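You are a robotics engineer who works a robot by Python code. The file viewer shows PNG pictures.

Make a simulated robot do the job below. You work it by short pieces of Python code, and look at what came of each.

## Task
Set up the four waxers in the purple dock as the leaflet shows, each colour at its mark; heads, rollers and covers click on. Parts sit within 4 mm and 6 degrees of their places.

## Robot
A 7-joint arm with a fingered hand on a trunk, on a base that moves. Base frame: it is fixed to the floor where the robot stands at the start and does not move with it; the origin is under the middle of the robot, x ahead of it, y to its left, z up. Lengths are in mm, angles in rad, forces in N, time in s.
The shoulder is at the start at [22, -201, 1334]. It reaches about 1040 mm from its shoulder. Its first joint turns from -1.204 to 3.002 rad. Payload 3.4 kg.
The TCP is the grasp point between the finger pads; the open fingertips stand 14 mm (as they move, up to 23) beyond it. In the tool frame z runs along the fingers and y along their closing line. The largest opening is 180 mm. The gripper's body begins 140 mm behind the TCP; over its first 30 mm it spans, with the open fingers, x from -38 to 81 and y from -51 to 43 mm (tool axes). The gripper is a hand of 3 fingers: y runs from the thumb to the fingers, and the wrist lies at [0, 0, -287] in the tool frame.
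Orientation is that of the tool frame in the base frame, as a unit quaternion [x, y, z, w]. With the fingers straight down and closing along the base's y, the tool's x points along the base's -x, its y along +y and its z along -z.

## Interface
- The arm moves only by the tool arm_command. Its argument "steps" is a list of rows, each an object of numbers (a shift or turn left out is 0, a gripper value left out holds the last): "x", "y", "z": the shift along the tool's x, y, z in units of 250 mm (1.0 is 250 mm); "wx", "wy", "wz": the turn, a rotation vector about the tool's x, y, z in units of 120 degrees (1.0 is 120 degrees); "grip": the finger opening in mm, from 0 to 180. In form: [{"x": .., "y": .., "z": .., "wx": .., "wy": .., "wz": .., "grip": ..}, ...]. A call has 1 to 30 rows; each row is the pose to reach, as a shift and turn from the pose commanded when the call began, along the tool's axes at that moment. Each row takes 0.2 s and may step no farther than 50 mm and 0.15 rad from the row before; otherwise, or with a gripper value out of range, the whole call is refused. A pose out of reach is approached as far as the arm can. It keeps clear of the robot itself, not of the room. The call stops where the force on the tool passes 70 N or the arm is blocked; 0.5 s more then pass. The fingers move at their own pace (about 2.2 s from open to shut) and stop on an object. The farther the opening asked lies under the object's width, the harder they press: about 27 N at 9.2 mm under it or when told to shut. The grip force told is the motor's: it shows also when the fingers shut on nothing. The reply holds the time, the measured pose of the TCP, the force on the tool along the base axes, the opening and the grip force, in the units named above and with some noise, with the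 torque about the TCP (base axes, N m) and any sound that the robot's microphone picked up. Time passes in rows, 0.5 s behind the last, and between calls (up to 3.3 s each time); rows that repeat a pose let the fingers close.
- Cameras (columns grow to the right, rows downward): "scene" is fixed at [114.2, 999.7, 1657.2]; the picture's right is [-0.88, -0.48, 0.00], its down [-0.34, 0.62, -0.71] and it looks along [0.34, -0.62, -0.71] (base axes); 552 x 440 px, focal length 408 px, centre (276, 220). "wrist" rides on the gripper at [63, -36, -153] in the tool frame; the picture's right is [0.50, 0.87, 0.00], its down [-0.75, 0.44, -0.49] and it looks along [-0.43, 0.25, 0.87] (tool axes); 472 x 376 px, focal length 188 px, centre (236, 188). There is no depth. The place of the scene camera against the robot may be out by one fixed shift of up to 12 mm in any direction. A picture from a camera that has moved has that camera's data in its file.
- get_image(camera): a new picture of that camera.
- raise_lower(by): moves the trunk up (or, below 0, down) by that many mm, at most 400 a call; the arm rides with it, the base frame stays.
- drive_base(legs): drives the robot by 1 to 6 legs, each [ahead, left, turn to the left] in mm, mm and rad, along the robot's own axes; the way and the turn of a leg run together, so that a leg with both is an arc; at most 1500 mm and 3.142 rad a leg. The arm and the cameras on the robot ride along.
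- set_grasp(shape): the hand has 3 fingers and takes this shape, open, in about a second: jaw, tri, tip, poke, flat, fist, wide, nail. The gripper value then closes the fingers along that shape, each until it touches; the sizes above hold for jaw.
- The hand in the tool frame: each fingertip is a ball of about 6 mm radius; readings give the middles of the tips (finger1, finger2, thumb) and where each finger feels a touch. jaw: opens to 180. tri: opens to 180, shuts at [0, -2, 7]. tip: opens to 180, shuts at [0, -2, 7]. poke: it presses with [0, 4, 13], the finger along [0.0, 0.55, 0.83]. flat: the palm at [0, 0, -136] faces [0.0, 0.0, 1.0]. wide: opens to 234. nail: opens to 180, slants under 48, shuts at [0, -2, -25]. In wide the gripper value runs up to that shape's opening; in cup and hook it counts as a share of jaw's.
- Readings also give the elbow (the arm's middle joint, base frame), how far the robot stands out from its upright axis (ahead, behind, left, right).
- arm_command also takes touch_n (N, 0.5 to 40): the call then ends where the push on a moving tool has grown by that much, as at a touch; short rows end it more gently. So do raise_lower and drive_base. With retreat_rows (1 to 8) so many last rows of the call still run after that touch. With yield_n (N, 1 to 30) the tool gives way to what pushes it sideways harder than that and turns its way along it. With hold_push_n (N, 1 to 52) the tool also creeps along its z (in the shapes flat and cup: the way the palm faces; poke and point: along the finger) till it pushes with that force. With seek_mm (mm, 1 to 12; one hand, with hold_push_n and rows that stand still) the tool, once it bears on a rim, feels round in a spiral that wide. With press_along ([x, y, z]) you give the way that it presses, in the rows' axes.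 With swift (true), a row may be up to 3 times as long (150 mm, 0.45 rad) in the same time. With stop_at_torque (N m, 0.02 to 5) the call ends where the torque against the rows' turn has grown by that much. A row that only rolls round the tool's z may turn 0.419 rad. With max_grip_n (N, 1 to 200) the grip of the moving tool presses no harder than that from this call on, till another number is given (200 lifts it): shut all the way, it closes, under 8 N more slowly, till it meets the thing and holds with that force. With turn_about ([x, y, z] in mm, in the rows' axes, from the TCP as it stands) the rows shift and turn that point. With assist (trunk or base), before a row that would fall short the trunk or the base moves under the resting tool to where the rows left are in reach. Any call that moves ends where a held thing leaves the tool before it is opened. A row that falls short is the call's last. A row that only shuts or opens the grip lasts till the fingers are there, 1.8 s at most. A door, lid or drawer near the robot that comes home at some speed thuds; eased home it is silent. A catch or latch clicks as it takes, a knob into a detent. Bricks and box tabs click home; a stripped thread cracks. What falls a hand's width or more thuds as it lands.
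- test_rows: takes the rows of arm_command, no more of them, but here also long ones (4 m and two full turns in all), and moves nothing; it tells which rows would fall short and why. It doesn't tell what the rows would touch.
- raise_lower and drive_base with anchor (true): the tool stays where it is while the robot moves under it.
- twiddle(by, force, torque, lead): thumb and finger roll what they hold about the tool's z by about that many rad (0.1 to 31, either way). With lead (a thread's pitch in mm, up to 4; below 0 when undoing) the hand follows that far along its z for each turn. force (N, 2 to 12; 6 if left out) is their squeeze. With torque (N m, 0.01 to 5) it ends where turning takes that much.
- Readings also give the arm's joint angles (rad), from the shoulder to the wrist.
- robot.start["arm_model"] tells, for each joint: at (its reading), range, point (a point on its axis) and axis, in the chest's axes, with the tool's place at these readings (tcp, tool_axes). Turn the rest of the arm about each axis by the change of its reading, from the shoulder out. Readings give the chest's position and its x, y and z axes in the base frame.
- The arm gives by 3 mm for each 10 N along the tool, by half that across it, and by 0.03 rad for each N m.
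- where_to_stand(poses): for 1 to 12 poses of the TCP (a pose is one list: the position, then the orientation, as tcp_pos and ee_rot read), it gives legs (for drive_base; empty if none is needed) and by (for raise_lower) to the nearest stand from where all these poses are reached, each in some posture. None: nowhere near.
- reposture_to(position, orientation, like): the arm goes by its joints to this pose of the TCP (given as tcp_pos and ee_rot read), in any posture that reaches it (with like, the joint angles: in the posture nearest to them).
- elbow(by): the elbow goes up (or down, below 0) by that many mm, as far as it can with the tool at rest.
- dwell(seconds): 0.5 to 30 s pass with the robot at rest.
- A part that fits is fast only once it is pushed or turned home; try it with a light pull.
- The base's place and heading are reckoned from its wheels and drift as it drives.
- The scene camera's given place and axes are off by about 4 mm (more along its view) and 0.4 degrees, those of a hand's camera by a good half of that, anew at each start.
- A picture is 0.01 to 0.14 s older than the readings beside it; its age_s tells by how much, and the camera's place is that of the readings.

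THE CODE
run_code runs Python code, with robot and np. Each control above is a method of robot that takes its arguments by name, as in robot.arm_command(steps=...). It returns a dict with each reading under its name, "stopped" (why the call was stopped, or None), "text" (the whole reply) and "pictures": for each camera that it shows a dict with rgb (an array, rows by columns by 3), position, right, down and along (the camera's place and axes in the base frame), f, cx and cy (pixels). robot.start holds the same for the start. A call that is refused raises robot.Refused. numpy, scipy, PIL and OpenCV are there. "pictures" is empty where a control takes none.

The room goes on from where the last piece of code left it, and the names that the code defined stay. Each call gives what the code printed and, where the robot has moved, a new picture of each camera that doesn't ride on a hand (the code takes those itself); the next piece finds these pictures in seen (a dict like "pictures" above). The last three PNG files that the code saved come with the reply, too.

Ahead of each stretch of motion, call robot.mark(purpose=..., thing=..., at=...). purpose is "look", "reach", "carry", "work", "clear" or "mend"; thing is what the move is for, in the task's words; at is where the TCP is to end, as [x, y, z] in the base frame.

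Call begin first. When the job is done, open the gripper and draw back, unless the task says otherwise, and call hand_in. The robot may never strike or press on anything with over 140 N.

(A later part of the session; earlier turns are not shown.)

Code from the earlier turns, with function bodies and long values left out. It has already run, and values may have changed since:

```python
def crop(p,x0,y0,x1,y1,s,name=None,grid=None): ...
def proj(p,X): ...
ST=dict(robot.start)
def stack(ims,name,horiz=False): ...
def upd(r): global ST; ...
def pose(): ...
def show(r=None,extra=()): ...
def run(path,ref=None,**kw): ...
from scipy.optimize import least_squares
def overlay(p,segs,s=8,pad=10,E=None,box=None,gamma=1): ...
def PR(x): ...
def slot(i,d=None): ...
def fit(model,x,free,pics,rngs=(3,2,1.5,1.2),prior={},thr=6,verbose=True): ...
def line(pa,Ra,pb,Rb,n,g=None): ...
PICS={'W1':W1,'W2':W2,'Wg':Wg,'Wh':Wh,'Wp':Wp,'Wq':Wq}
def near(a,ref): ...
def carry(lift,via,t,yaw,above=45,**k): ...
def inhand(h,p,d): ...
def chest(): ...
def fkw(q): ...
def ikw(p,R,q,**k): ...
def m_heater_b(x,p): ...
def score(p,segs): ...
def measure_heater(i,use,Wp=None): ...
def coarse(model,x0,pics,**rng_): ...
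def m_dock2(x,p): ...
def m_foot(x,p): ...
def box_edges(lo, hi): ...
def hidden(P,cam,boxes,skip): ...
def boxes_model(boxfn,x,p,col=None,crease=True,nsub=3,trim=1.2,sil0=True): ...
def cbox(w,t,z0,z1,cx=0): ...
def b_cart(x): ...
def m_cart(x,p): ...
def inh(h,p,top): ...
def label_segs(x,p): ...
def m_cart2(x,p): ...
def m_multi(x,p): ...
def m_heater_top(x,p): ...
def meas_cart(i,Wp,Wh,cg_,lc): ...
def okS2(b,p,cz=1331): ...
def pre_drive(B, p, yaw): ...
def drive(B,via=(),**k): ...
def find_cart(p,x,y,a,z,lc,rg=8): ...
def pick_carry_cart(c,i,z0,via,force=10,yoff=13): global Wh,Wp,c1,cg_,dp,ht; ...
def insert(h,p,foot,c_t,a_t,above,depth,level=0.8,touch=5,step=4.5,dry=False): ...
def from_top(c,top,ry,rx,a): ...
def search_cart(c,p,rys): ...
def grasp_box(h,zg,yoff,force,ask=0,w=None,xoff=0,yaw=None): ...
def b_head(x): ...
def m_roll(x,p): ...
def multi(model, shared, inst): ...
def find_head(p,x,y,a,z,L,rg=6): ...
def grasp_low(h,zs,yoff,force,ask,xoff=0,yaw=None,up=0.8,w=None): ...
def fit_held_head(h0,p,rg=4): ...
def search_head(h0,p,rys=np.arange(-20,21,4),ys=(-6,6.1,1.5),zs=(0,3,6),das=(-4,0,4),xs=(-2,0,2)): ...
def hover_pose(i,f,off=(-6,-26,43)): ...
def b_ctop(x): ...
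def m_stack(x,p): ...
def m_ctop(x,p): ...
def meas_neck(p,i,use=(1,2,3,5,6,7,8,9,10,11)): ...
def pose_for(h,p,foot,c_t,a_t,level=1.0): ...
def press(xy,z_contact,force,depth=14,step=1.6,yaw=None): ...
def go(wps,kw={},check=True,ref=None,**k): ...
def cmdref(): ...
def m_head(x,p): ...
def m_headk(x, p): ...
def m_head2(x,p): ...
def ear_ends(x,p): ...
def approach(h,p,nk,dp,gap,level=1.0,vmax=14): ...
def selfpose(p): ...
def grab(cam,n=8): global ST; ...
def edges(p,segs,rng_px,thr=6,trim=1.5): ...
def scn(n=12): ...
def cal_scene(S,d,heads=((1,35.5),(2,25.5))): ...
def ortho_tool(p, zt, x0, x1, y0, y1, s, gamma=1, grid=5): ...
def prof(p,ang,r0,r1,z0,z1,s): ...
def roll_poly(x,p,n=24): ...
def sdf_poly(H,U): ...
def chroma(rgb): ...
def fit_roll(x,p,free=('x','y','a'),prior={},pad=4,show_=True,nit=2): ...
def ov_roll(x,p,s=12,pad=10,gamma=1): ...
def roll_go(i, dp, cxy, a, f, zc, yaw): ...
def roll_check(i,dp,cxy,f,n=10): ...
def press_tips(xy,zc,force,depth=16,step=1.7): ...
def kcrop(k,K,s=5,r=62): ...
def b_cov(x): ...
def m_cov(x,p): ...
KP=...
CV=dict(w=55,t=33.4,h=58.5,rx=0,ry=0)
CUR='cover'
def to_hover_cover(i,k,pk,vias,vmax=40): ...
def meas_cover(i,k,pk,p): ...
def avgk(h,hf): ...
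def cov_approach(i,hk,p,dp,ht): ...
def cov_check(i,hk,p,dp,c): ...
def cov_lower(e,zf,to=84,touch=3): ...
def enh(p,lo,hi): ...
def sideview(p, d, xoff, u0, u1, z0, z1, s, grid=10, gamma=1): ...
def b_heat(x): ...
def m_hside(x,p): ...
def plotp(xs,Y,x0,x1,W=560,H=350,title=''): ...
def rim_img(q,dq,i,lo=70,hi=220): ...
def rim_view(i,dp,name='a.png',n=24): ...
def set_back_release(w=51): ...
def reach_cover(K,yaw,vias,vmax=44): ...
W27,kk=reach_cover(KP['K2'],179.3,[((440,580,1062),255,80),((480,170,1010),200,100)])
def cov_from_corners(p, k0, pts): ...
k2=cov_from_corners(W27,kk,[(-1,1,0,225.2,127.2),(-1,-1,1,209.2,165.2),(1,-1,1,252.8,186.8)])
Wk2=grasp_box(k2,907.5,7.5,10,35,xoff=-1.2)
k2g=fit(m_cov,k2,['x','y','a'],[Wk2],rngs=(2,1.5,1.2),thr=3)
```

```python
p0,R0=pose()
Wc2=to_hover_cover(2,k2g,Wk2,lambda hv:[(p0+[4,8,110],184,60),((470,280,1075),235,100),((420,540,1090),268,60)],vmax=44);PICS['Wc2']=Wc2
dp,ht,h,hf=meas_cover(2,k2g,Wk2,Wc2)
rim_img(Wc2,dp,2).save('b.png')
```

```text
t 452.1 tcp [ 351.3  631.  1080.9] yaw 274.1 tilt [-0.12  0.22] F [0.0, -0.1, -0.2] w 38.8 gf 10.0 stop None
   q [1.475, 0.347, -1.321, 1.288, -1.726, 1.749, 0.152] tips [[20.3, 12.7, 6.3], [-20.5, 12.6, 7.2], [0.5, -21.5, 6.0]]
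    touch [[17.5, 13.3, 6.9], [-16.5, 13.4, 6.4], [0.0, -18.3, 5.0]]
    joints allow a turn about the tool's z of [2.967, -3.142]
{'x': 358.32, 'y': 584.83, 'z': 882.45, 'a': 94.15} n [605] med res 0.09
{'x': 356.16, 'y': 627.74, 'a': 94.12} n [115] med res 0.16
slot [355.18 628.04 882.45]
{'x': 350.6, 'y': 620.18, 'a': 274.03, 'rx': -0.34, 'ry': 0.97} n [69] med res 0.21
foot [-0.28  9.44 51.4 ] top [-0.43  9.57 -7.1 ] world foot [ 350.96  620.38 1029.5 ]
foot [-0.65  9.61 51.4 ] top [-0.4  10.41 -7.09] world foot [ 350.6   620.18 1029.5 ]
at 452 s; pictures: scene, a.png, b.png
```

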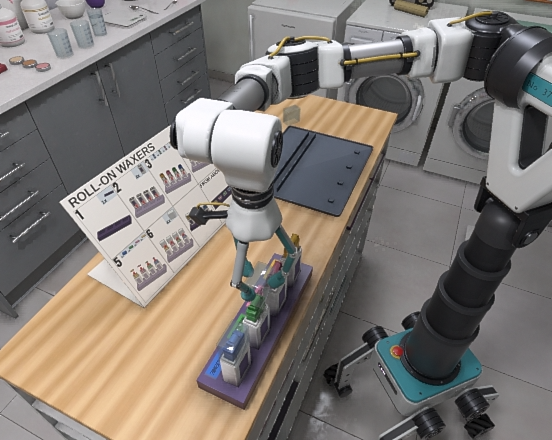

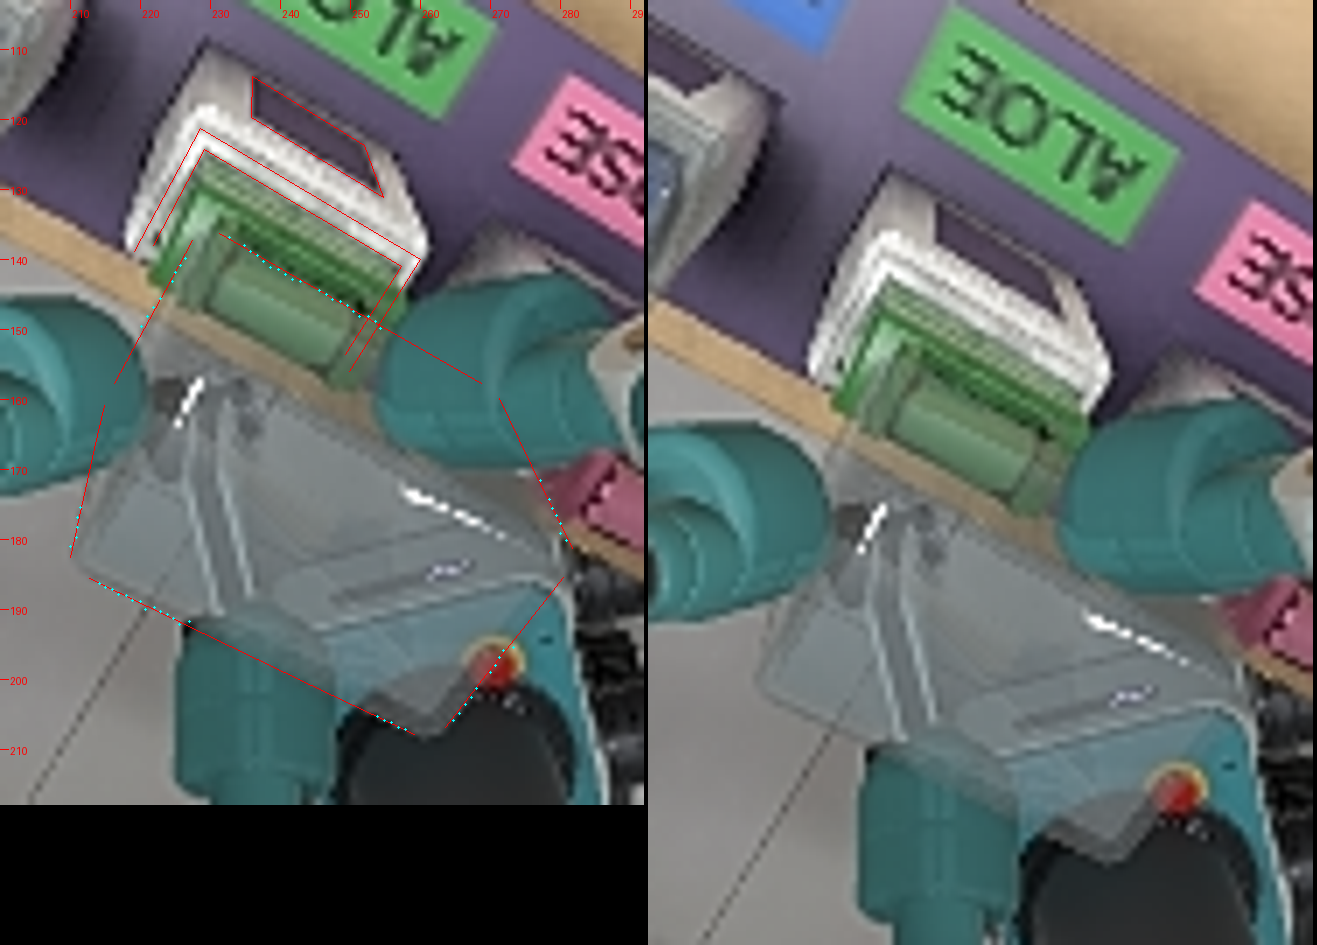

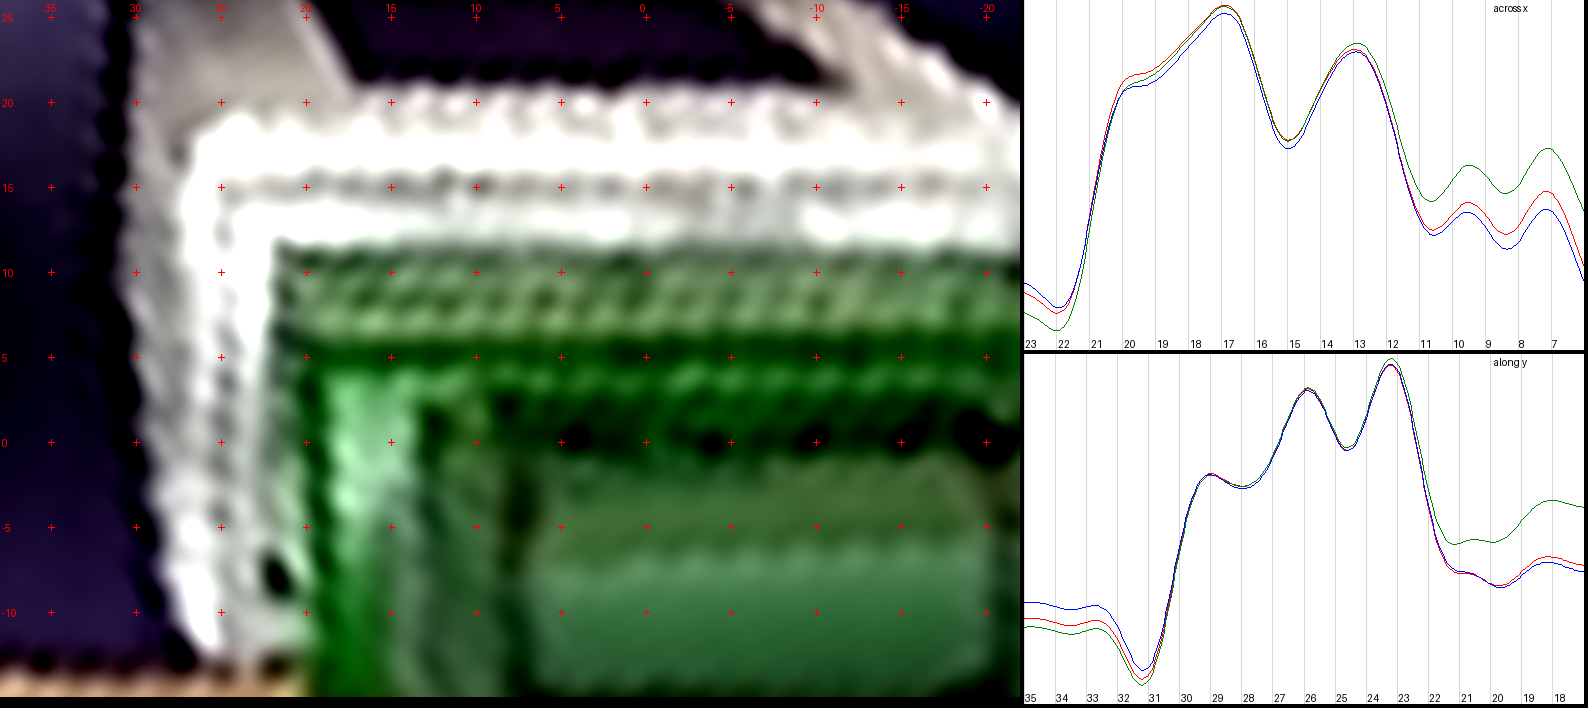

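```python
ZR=90.8
def cov_approach2(i,hk,p,dp,ht,off=(0,0)):
    s=slot(i,dp);c=np.array([0.5*(ht['x']-0.95+s[0])+off[0],0.5*(ht['y']+s[1])+0.4+off[1],s[2]+ZR+2.5]);a=0.5*(ht['a']+dp['a'])
    pa,Ra=pose_for(hk,p,[0,0,0],c,a,1.0)
    go([(pa+[0,0,45],Ra,5),(pa,Ra)],vmax=14,wmax=.05,acc=6)
    q,dq,hq,e,zf=cov_check(i,hk,p,dp,c);rim_img(q,dq,i).save('a.png')
    return q,dq,hq,e,zf,c
hk=avgk(h,hf)
q,dq,hq,e,zf,c2=cov_approach2(2,hk,Wc2,dp,ht)
```

```text
t 453.6 tcp [ 352.   638.  1025.6] yaw 274.5 tilt [ 0.25 -0.56] F [-0.3, 0.5, 0.9] w 39.0 gf 10.2 stop None
   q [1.414, 0.326, -1.363, 1.246, -1.775, 1.679, 0.124] tips [[20.8, 12.2, 5.8], [-20.5, 12.6, 7.2], [0.5, -21.5, 6.0]]
    touch [[18.5, 13.2, 5.4], [-17.3, 12.9, 7.0], [-1.2, -17.5, 6.2]]
    joints allow a turn about the tool's z of [2.967, -2.967]
needed shift [2.62 0.38] foot over dock 92.0 a 274.5 rx 0.3 ry -0.1
at 454 s; pictures: scene, a.png
```

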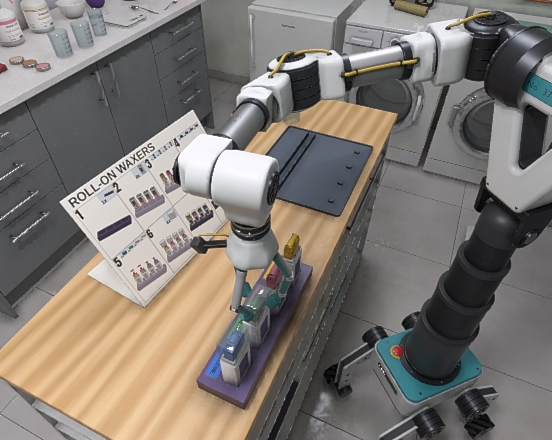

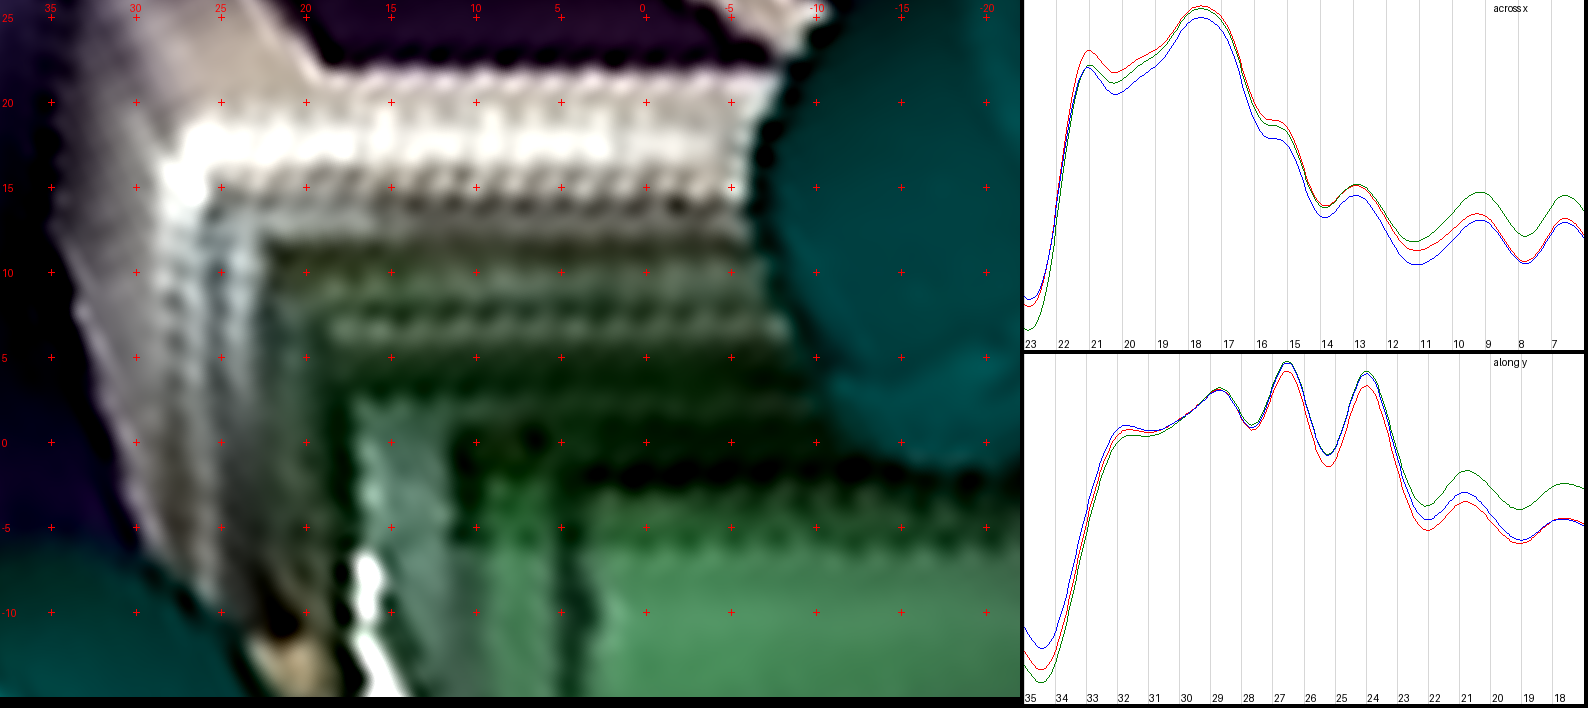

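```python
def cov_lower2(sh,zf,up=0.6,to=81,touch=3):
    p0,R0=pose();pa=p0+[sh[0],sh[1],up]
    r=run([(pa,R0,None),(pa,R0,None)]+line(pa,R0,pa-[0,0,zf+up-to],R0,7),touch_n=touch);show(r);return r
r=cov_lower2([2.7,0.5],zf)
q2,dq2,hq2,e2,zf2=cov_check(2,hk,Wc2,dp,c2);rim_img(q2,dq2,2).save('a.png')
```

```text
t 455.3 tcp [ 356.   639.9 1025.4] yaw 274.5 tilt [ 0.48 -0.55] F [-0.5, -0.9, 2.2] w 38.5 gf 10.1 stop stopped in row 6: the force on the tool changed by as much as was asked; the commanded pose now lies on the row's line, as far along as the tool got
   q [1.415, 0.323, -1.365, 1.23, -1.777, 1.677, 0.113] tips [[20.8, 12.2, 5.8], [-20.5, 12.6, 7.2], [0.5, -21.5, 6.0]]
    touch [[16.0, 13.2, 5.8], [-17.2, 12.6, 6.8], [-0.1, -17.4, 6.0]]
    joints allow a turn about the tool's z of [2.967, -2.967]
    stopped in row 6 the force on the tool changed by as much as was asked; the commanded pose now lies on the row's line, as far along as the tool got
needed shift [-0.78 -1.66] foot over dock 91.7 a 274.4 rx 0.3 ry -0.2
at 455 s; pictures: scene, a.png
```

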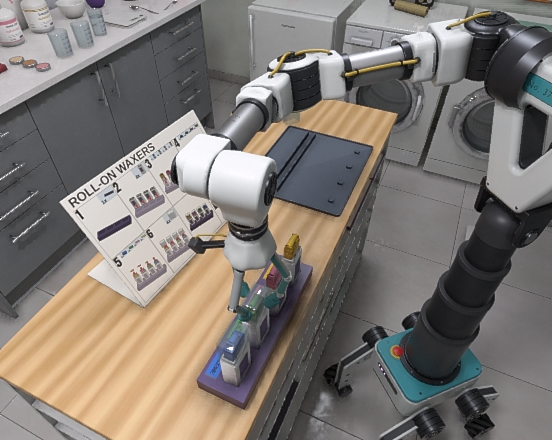

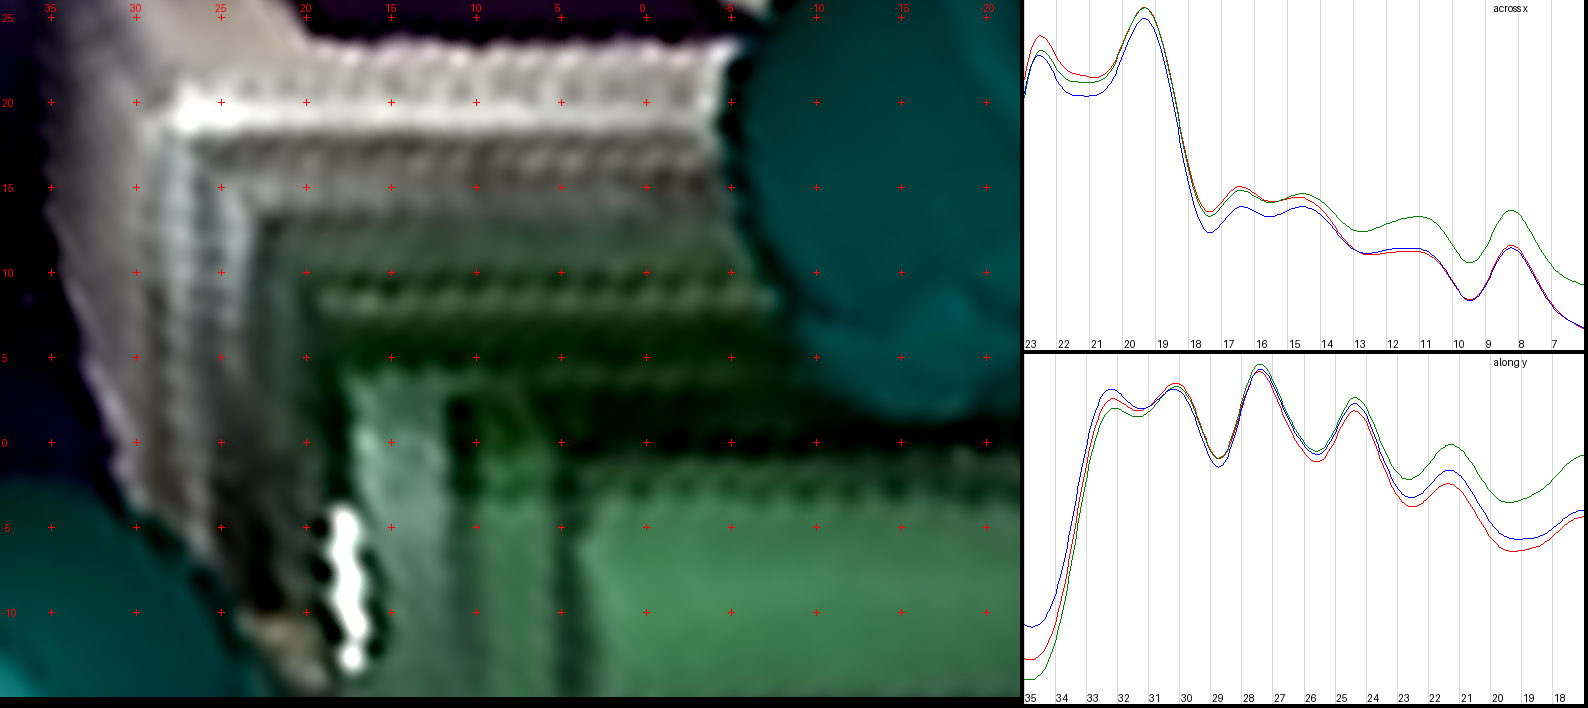

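```python
robot.mark(purpose='work',thing=CUR,at=[355.5,638.,1018.])
r=upd(robot.arm_command(steps=[dict(x=0.)]*2,hold_push_n=18,seek_mm=3.5));show(r)
q3,dq3,hq3,e3,zf3=cov_check(2,hk,Wc2,dp,c2);rim_img(q3,dq3,2).save('a.png')
```

```text
t 459.0 tcp [ 355.7  639.  1018.5] yaw 274.1 tilt [ 0.26 -0.91] F [-0.6, -1.3, 4.2] w 39.4 gf 10.2 stop stopped in row 2: it sank and bears again, or is held from two sides; the commanded pose is now the measured one
   q [1.407, 0.321, -1.368, 1.22, -1.778, 1.669, 0.108] tips [[20.8, 12.2, 5.8], [-20.6, 13.9, 6.0], [0.5, -21.5, 6.0]]
    mean force [0.04, 0.15, 5.58]
    touch [[18.2, 12.8, 6.7], [-17.6, 14.8, 5.7], [0.6, -17.9, 6.5]]
    joints allow a turn about the tool's z of [2.967, -2.967]
    the tool went since the first touch [1.1, -0.1, -6.8]
    heard snap
    stopped in row 2 it sank and bears again, or is held from two sides; the commanded pose is now the measured one
needed shift [-0.81 -0.79] foot over dock 84.4 a 274.3 rx 0.1 ry -0.3
at 459 s; pictures: scene, a.png
```

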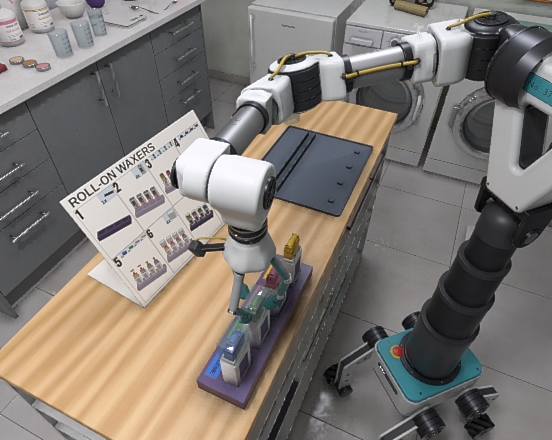

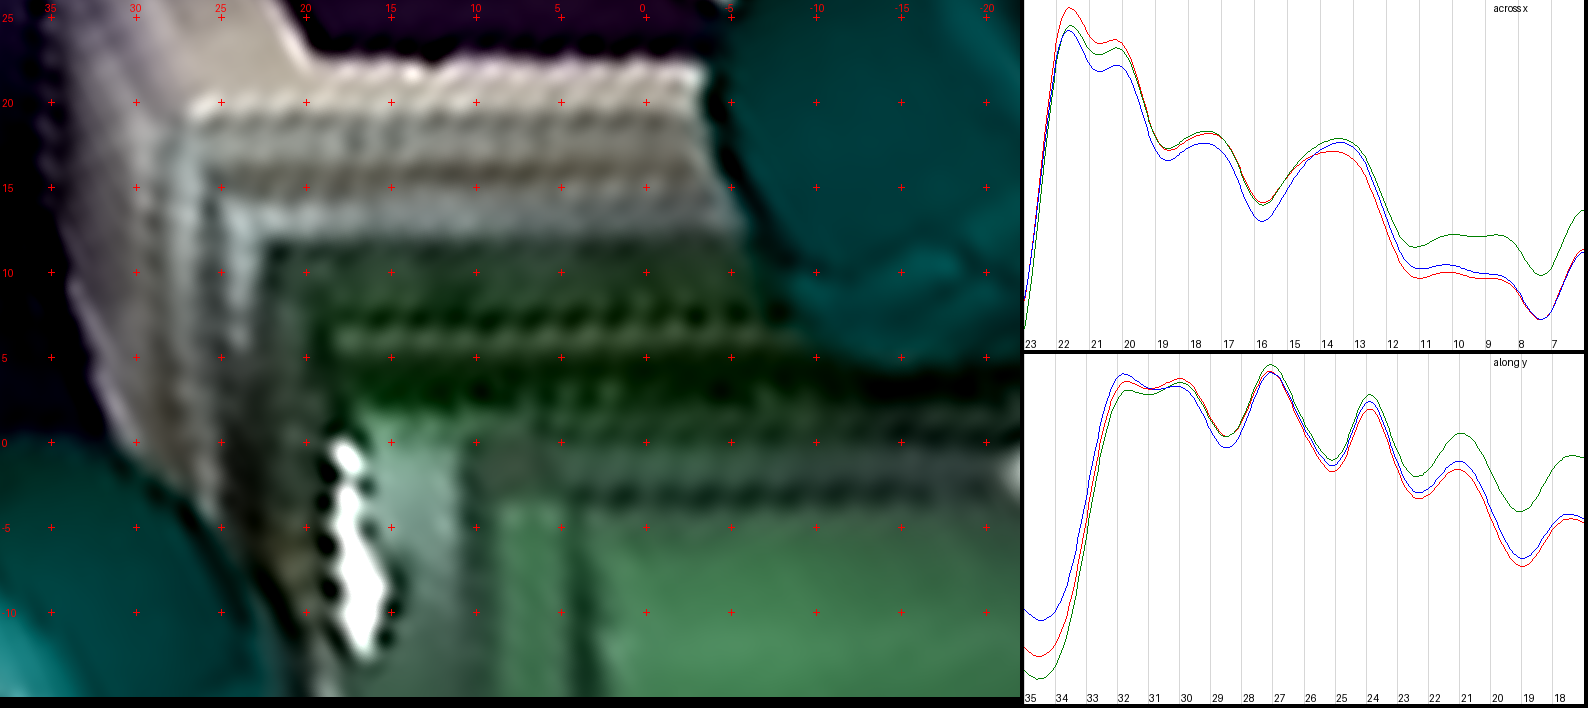

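```python
def pull_test():
    p0,R0=pose();pa=p0+[0,0,6]
    r=run([(p0+[0,0,3],R0,None),(pa,R0,None),(pa,R0,None),(pa,R0,None)]);show(r);return r['mean force'][2]
fz=pull_test()
assert fz<-1.5,fz
set_back_release(46)
W28,kk=reach_cover(KP['K3'],244,[((450,500,1065),268,80),((660,-80,1000),248,120)],vmax=46)
crop(scn(16),205,270,300,390,7,'b.png',10)
```

```text
t 460.0 tcp [ 355.   639.8 1020.9] yaw 274.4 tilt [ 0.26 -0.79] F [-0.2, -0.9, -3.0] w 38.2 gf 10.2 stop None
   q [1.412, 0.323, -1.367, 1.23, -1.775, 1.672, 0.113] tips [[21.4, 14.2, 5.5], [-20.6, 13.9, 6.0], [0.5, -21.5, 6.0]]
    mean force [-0.2, -0.26, -3.02]
    touch [[17.4, 13.4, 5.7], [-17.4, 13.9, 6.4], [0.2, -17.3, 5.9]]
    joints allow a turn about the tool's z of [2.967, -2.967]
t 461.5 tcp [ 355.1  638.7 1018.7] yaw 274.4 tilt [ 0.15 -0.8 ] F [-0.2, 0.7, 1.9] w 38.6 gf 10.6 stop stopped in row 4: the force on the tool changed by as much as was asked; the commanded pose now lies on the row's line, as far along as the tool got
   q [1.408, 0.325, -1.368, 1.229, -1.777, 1.667, 0.11] tips [[21.4, 14.2, 5.5], [-21.0, 13.2, 6.0], [0.5, -21.5, 6.0]]
    touch [[18.4, 13.8, 5.6], [-17.2, 13.7, 5.7], [0.0, -17.1, 6.6]]
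    joints allow a turn about the tool's z of [2.967, -2.967]
    stopped in row 4 the force on the tool changed by as much as was asked; the commanded pose now lies on the row's line, as far along as the tool got
t 468.3 tcp [ 718.8 -198.2  941.9] yaw 243.9 tilt [0.33 0.39] F [0.3, -0.6, 0.0] w 54.0 gf 0.0 stop None
   q [1.227, 1.874, -1.766, 1.077, -1.204, 1.155, -1.124] tips [[28.8, 17.0, 7.7], [-28.4, 17.5, 8.5], [0.0, -33.6, 7.3]]
    joints allow a turn about the tool's z of [4.189, -1.745]
{'x': 711.3, 'y': -208.32, 'a': 63.19} n [79] med res 0.30
at 468 s; pictures: scene, a.png, b.png
```

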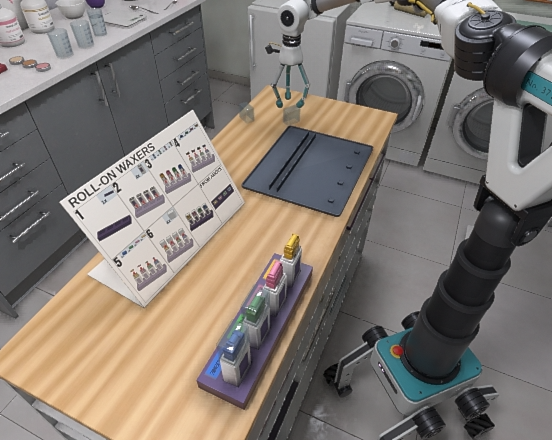

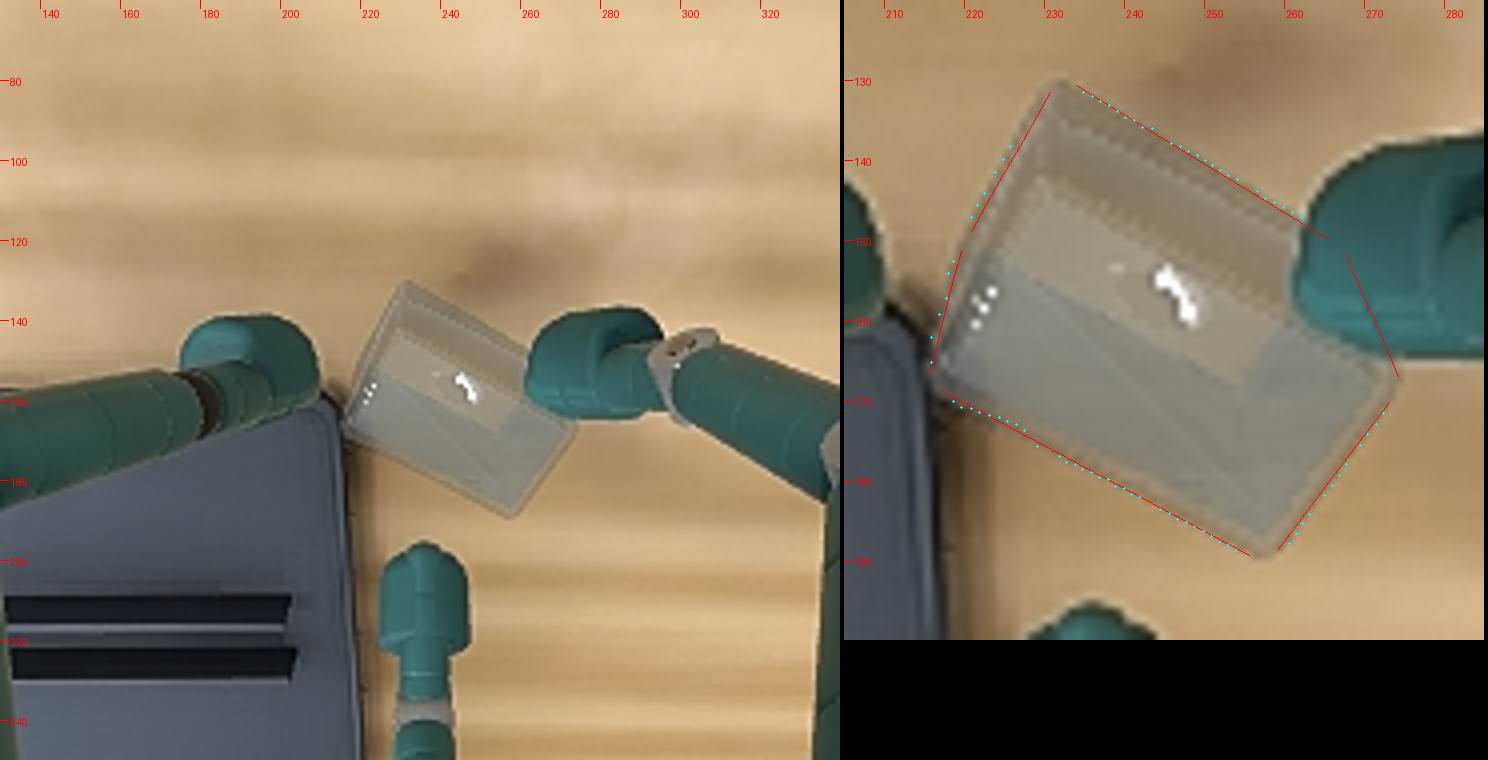

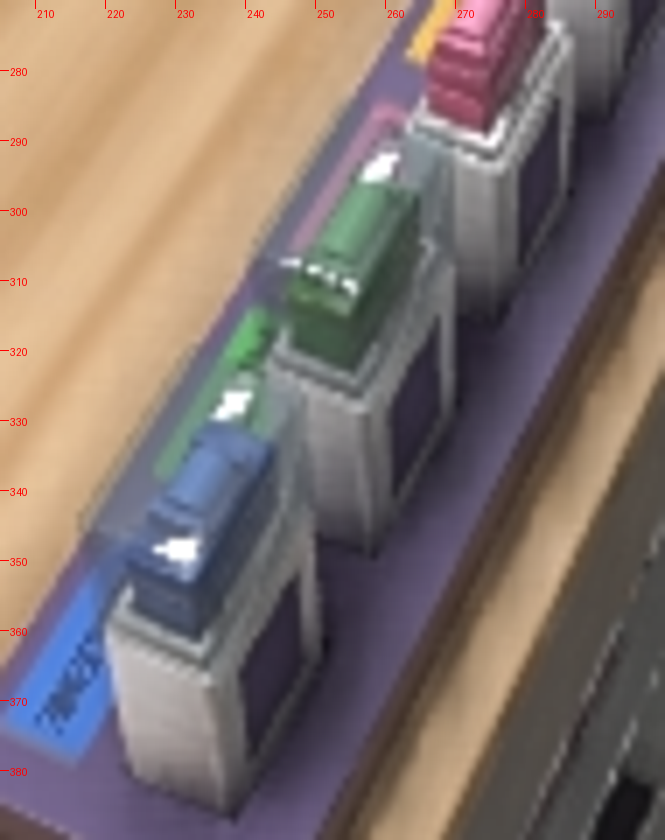

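```python
kk['a']=63.6
Wk3=grasp_box(kk,903,7.5,10,35,xoff=-1.0);PICS['Wk3']=Wk3
assert ST['gripper_force']>6 and all(t is not None for t in ST['touch'])
k3g=fit(m_cov,kk,['x','y','a'],[Wk3],rngs=(3,2,1.5,1.2),thr=3);inh(k3g,Wk3,58.5)
overlay(Wk3,m_cov(k3g,Wk3),7,E=k3g['_E'][0]).save('b.png')
p0,R0=pose()
Wc1=to_hover_cover(1,k3g,Wk3,lambda hv:[(p0+[-4,6,100],R0,60),((560,180,1075),258,120),((425,455,1090),272,60)],vmax=44);PICS['Wc1']=Wc1
dp,ht,h,hf=meas_cover(1,k3g,Wk3,Wc1)
```

```text
t 469.6 tcp [ 714.2 -203.7  902.4] yaw 243.7 tilt [-0.03 -0.11] F [0.1, 0.6, -0.5] w 54.0 gf 0.1 stop None
   q [1.222, 1.831, -1.885, 1.045, -1.127, 1.063, -1.147] tips [[28.8, 17.0, 7.7], [-28.4, 17.5, 8.5], [0.0, -33.6, 7.3]]
    joints allow a turn about the tool's z of [4.189, -1.745]
t 470.7 tcp [ 716.8 -203.3  902.2] yaw 243.7 tilt [-0.03 -0.11] F [0.0, 0.1, 0.1] w 39.8 gf 9.4 stop None
   q [1.222, 1.834, -1.885, 1.049, -1.129, 1.061, -1.147] tips [[21.0, 13.1, 7.2], [-21.7, 11.5, 7.5], [0.0, -25.3, 6.0]]
    mean force [-0.11, 0.27, -0.09]
    touch [[18.3, 12.0, 6.3], [-16.1, 11.8, 7.4], [0.4, -20.9, 6.0]]
    joints allow a turn about the tool's z of [4.189, -1.745]
{'x': 709.31, 'y': -211.6, 'a': 64.09} n [75] med res 0.13
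foot [-1.25  8.91 53.46] top [-1.27  9.04 -5.04] world foot [ 709.31 -211.6   850.  ]
t 476.7 tcp [ 355.8  539.3 1080.1] yaw 273.6 tilt [-0.23  0.11] F [0.1, 0.6, -0.4] w 38.5 gf 10.4 stop None
   q [1.454, 0.565, -1.316, 1.614, -1.669, 1.759, 0.272] tips [[20.7, 13.2, 6.5], [-21.0, 13.5, 7.0], [0.6, -22.7, 5.5]]
    touch [[18.2, 12.7, 7.0], [-17.2, 12.8, 6.8], [-0.2, -20.0, 6.4]]
    joints allow a turn about the tool's z of [2.793, -3.142]
{'x': 358.75, 'y': 585.95, 'z': 882.36, 'a': 94.24} n [694] med res 0.11
{'x': 362.23, 'y': 542.87, 'a': 94.42} n [135] med res 0.18
slot [361.95 542.75 882.36]
{'x': 354.21, 'y': 531.5, 'a': 94.22, 'rx': 0.25, 'ry': -1.33} n [58] med res 0.16
foot [-1.25  8.91 53.46] top [-1.27  9.04 -5.04] world foot [ 353.97  531.47 1026.8 ]
foot [-1.    8.89 53.46] top [-0.97 10.08 -5.03] world foot [ 354.21  531.5  1026.8 ]
at 477 s; pictures: scene, b.png, a.png
```

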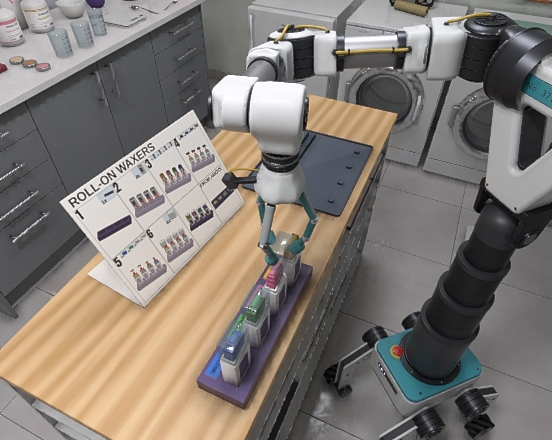

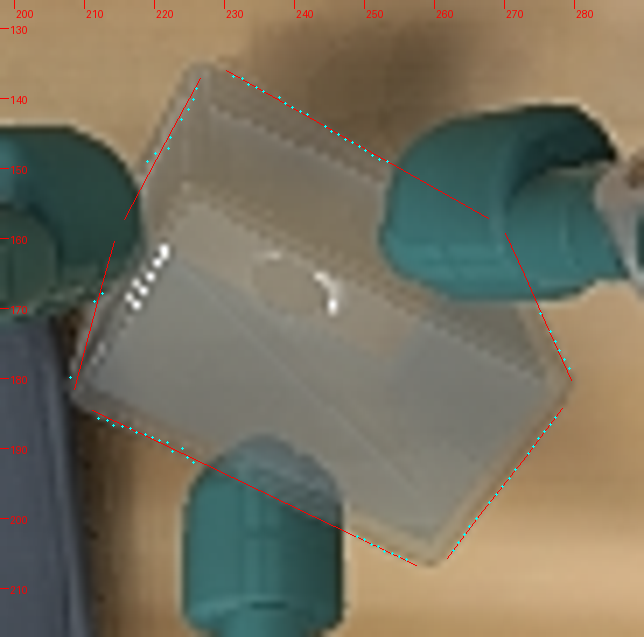

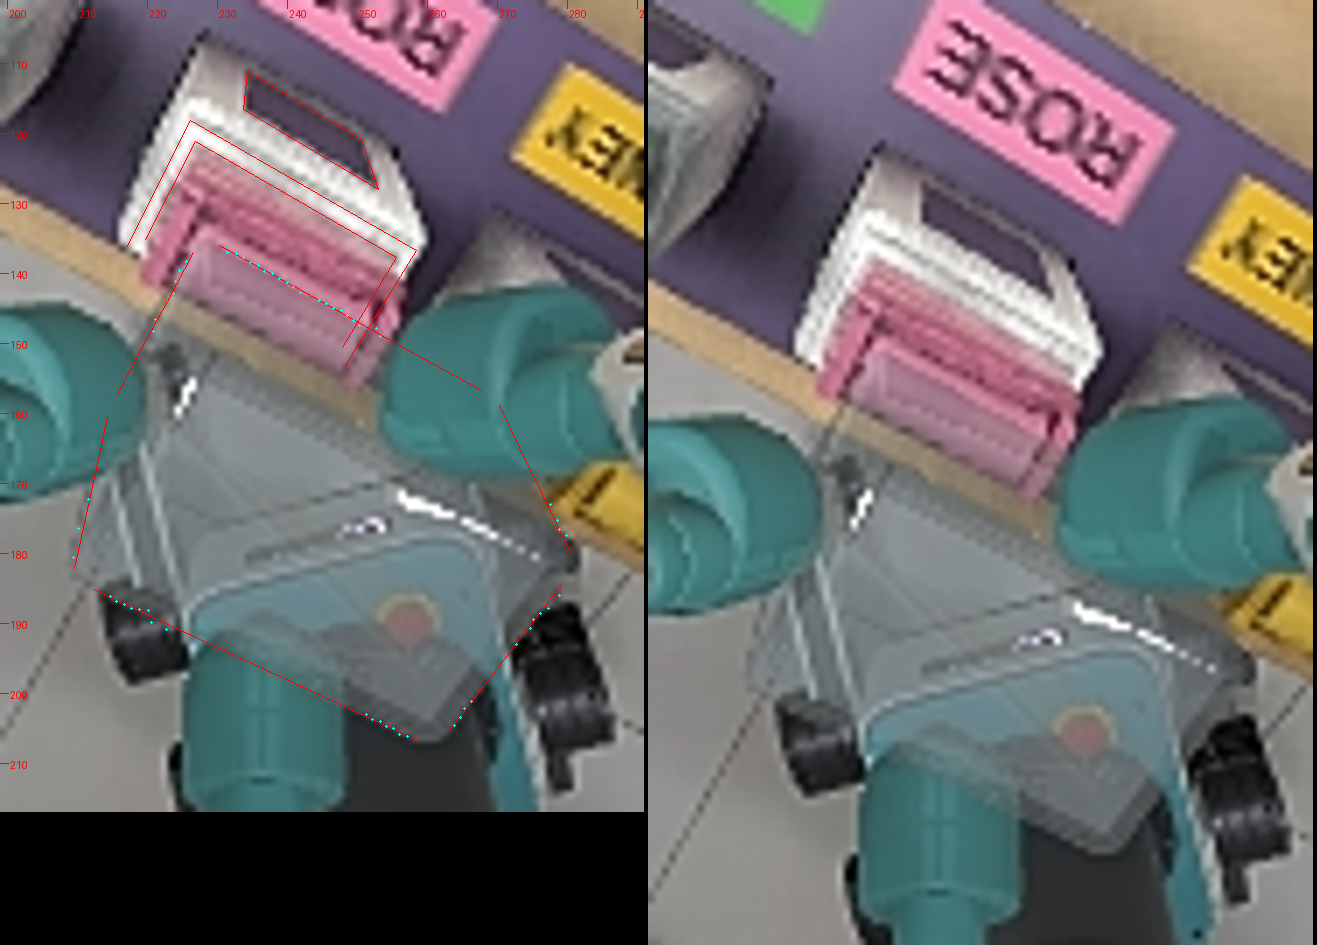

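```python
import inspect
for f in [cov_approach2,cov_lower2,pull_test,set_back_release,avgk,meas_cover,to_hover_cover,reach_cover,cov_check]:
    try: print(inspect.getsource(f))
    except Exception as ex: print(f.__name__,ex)
print(dp,ht,h,hf)
show() if False else None
```

```text
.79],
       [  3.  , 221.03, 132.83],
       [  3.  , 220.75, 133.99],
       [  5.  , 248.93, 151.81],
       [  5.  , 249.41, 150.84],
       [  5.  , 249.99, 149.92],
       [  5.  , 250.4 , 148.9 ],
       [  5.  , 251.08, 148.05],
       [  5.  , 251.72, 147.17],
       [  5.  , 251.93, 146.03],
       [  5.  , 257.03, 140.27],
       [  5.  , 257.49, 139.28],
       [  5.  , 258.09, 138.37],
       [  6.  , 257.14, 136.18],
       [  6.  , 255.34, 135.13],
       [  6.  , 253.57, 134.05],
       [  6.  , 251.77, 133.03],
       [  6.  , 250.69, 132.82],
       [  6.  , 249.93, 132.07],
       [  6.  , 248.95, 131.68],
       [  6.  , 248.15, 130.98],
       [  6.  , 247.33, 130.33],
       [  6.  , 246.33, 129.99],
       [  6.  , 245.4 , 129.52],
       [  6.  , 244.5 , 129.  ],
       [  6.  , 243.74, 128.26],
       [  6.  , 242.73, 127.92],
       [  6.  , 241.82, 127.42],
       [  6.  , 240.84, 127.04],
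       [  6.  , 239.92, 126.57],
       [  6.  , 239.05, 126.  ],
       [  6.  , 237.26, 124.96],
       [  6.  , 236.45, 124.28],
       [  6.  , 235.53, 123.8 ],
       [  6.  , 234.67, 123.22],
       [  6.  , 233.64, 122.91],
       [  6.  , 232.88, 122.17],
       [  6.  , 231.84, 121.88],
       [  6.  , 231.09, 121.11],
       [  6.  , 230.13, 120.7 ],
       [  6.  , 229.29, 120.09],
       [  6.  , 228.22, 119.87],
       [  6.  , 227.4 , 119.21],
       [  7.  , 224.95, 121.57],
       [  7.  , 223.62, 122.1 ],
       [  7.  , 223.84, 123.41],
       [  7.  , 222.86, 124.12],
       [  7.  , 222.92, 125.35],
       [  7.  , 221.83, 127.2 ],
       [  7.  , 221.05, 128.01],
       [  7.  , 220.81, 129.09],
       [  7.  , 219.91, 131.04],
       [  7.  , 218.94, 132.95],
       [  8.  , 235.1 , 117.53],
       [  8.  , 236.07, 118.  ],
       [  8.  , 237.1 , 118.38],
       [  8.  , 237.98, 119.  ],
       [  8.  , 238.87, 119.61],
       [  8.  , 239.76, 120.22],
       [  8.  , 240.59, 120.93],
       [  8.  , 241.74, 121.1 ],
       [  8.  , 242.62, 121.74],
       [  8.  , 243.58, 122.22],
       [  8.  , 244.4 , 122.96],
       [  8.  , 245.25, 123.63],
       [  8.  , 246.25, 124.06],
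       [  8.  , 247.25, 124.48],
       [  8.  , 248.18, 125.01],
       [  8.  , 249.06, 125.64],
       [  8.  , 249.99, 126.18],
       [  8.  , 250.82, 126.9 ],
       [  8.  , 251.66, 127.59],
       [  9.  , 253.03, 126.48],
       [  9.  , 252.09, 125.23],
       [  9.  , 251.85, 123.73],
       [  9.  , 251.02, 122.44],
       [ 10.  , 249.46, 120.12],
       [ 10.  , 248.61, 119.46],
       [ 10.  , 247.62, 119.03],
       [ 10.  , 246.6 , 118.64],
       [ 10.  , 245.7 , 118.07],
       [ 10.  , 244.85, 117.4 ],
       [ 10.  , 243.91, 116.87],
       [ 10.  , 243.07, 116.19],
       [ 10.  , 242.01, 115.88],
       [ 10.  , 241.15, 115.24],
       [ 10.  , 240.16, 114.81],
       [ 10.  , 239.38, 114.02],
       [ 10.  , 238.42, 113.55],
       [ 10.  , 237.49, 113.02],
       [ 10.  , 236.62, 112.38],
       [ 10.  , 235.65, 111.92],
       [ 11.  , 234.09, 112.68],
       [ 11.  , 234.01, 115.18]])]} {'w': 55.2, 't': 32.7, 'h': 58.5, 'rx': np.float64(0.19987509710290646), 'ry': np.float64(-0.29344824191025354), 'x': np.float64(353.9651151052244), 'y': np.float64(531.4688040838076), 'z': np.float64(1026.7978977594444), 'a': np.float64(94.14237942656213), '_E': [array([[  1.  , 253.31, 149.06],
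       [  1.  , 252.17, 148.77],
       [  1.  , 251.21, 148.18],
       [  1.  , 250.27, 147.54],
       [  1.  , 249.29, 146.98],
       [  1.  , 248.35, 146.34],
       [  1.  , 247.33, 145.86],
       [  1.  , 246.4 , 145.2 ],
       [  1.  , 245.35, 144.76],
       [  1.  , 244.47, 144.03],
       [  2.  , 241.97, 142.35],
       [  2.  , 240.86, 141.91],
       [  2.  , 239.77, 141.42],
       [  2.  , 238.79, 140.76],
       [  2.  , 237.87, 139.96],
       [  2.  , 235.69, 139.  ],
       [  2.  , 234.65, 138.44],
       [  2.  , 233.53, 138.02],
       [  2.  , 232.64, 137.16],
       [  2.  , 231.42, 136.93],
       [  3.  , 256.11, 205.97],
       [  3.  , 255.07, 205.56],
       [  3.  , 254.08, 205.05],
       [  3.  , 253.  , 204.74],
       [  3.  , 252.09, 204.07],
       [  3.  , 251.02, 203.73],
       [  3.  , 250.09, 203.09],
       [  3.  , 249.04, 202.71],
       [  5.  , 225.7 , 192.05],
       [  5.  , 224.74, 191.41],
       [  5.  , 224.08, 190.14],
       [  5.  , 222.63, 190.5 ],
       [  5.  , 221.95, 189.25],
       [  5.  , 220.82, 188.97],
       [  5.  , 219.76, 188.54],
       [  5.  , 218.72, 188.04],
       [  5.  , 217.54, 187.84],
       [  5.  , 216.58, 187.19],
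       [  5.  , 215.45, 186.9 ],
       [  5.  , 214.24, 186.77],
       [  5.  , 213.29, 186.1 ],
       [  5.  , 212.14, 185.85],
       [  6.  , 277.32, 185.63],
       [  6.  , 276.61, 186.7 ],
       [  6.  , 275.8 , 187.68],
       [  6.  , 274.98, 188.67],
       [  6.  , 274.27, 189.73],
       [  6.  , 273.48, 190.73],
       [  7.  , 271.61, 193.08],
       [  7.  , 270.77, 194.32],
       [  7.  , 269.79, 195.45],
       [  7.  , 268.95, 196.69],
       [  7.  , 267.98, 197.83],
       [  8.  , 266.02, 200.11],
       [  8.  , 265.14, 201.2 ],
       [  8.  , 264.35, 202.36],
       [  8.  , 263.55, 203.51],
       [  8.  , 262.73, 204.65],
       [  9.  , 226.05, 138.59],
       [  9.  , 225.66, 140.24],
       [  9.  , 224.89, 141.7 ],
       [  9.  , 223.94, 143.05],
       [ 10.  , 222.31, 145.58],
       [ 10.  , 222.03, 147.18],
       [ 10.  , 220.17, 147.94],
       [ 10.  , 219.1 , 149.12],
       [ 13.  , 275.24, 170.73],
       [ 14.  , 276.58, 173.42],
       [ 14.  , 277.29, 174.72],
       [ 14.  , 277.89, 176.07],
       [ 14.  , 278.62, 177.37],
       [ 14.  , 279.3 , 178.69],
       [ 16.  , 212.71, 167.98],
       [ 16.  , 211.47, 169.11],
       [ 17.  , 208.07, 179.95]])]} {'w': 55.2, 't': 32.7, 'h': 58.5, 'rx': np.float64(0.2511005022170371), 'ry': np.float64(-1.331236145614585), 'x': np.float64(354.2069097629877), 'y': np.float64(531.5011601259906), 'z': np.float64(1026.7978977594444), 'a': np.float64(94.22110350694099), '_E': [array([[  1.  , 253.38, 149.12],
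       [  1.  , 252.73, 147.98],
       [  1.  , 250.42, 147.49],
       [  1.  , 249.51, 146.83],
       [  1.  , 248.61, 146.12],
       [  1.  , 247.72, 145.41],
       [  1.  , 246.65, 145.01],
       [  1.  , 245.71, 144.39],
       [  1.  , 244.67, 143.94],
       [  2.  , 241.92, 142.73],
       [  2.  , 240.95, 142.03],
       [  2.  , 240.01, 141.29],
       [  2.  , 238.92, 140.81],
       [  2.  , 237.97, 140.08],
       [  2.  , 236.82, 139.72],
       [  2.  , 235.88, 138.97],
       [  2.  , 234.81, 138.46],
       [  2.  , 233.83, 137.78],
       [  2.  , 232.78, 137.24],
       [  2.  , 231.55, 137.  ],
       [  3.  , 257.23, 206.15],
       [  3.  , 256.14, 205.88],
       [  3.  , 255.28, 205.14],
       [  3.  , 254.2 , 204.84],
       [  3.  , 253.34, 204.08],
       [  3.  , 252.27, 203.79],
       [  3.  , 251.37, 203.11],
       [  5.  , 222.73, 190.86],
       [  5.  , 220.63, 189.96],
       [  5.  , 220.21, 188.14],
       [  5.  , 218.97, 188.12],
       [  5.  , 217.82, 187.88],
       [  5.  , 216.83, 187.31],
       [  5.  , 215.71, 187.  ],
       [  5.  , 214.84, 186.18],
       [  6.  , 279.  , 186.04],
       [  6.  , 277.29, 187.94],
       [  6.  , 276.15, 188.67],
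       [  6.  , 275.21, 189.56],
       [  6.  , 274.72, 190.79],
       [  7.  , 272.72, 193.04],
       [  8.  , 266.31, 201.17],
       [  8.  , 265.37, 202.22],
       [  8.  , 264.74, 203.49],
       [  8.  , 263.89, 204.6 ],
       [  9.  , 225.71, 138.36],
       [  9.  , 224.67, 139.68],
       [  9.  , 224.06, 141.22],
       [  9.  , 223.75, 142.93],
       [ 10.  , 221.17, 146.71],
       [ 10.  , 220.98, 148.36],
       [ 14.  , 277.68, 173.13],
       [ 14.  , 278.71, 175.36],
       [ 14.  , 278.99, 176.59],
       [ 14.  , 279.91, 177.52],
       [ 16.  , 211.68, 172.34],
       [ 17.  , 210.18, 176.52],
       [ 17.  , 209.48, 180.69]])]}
at 477 s; pictures: none, as the robot has not moved
```

```python
for d in (dp,ht,h,hf): print({k:(round(float(v),2)) for k,v in d.items() if not k.startswith('_') and np.isscalar(v)})
```

```text
{'x': 358.75, 'y': 585.95, 'z': 882.36, 'a': 94.24, 'pitch': 86.65, 'ws': 58.0, 'ts': 35.8, 'off': -12.19, 'L': 362.2, 'D': 104.3, 'lo': -42.9, 'lw': 64.5, 'lt': 25.9, 'rx': 0.0, 'ry': 0.0}
{'wi': 44.21, 'ti': 20.76, 'wo': 49.39, 'to': 26.55, 't': 33.66, 'wp': 31.48, 'p1': -19.88, 'p0': -74.75, 'x': 362.23, 'y': 542.87, 'z': 976.86, 'a': 94.42}
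{'w': 55.2, 't': 32.7, 'h': 58.5, 'rx': 0.2, 'ry': -0.29, 'x': 353.97, 'y': 531.47, 'z': 1026.8, 'a': 94.14}
{'w': 55.2, 't': 32.7, 'h': 58.5, 'rx': 0.25, 'ry': -1.33, 'x': 354.21, 'y': 531.5, 'z': 1026.8, 'a': 94.22}
at 477 s; pictures: none, as the robot has not moved
```

```python
hk=avgk(h,hf)
robot.mark(purpose='carry',thing='cover',at=[362.,550.,1022.])
q,dq,hq,e,zf,c1=cov_approach2(1,hk,Wc1,dp,ht)
```

```text
t 478.6 tcp [ 362.5  552.7 1028.6] yaw 273.9 tilt [-0.09 -0.81] F [-0.7, -0.2, -0.7] w 38.6 gf 10.1 stop None
   q [1.395, 0.539, -1.36, 1.55, -1.731, 1.696, 0.222] tips [[20.7, 13.2, 6.5], [-21.0, 13.5, 7.0], [0.2, -23.7, 5.9]]
    touch [[17.9, 13.7, 7.0], [-17.2, 13.0, 7.1], [0.1, -20.2, 5.8]]
    joints allow a turn about the tool's z of [2.793, -3.142]
needed shift [-0.34 -1.14] foot over dock 92.7 a 94.7 rx 0.0 ry -0.0
at 479 s; pictures: scene, a.png
```

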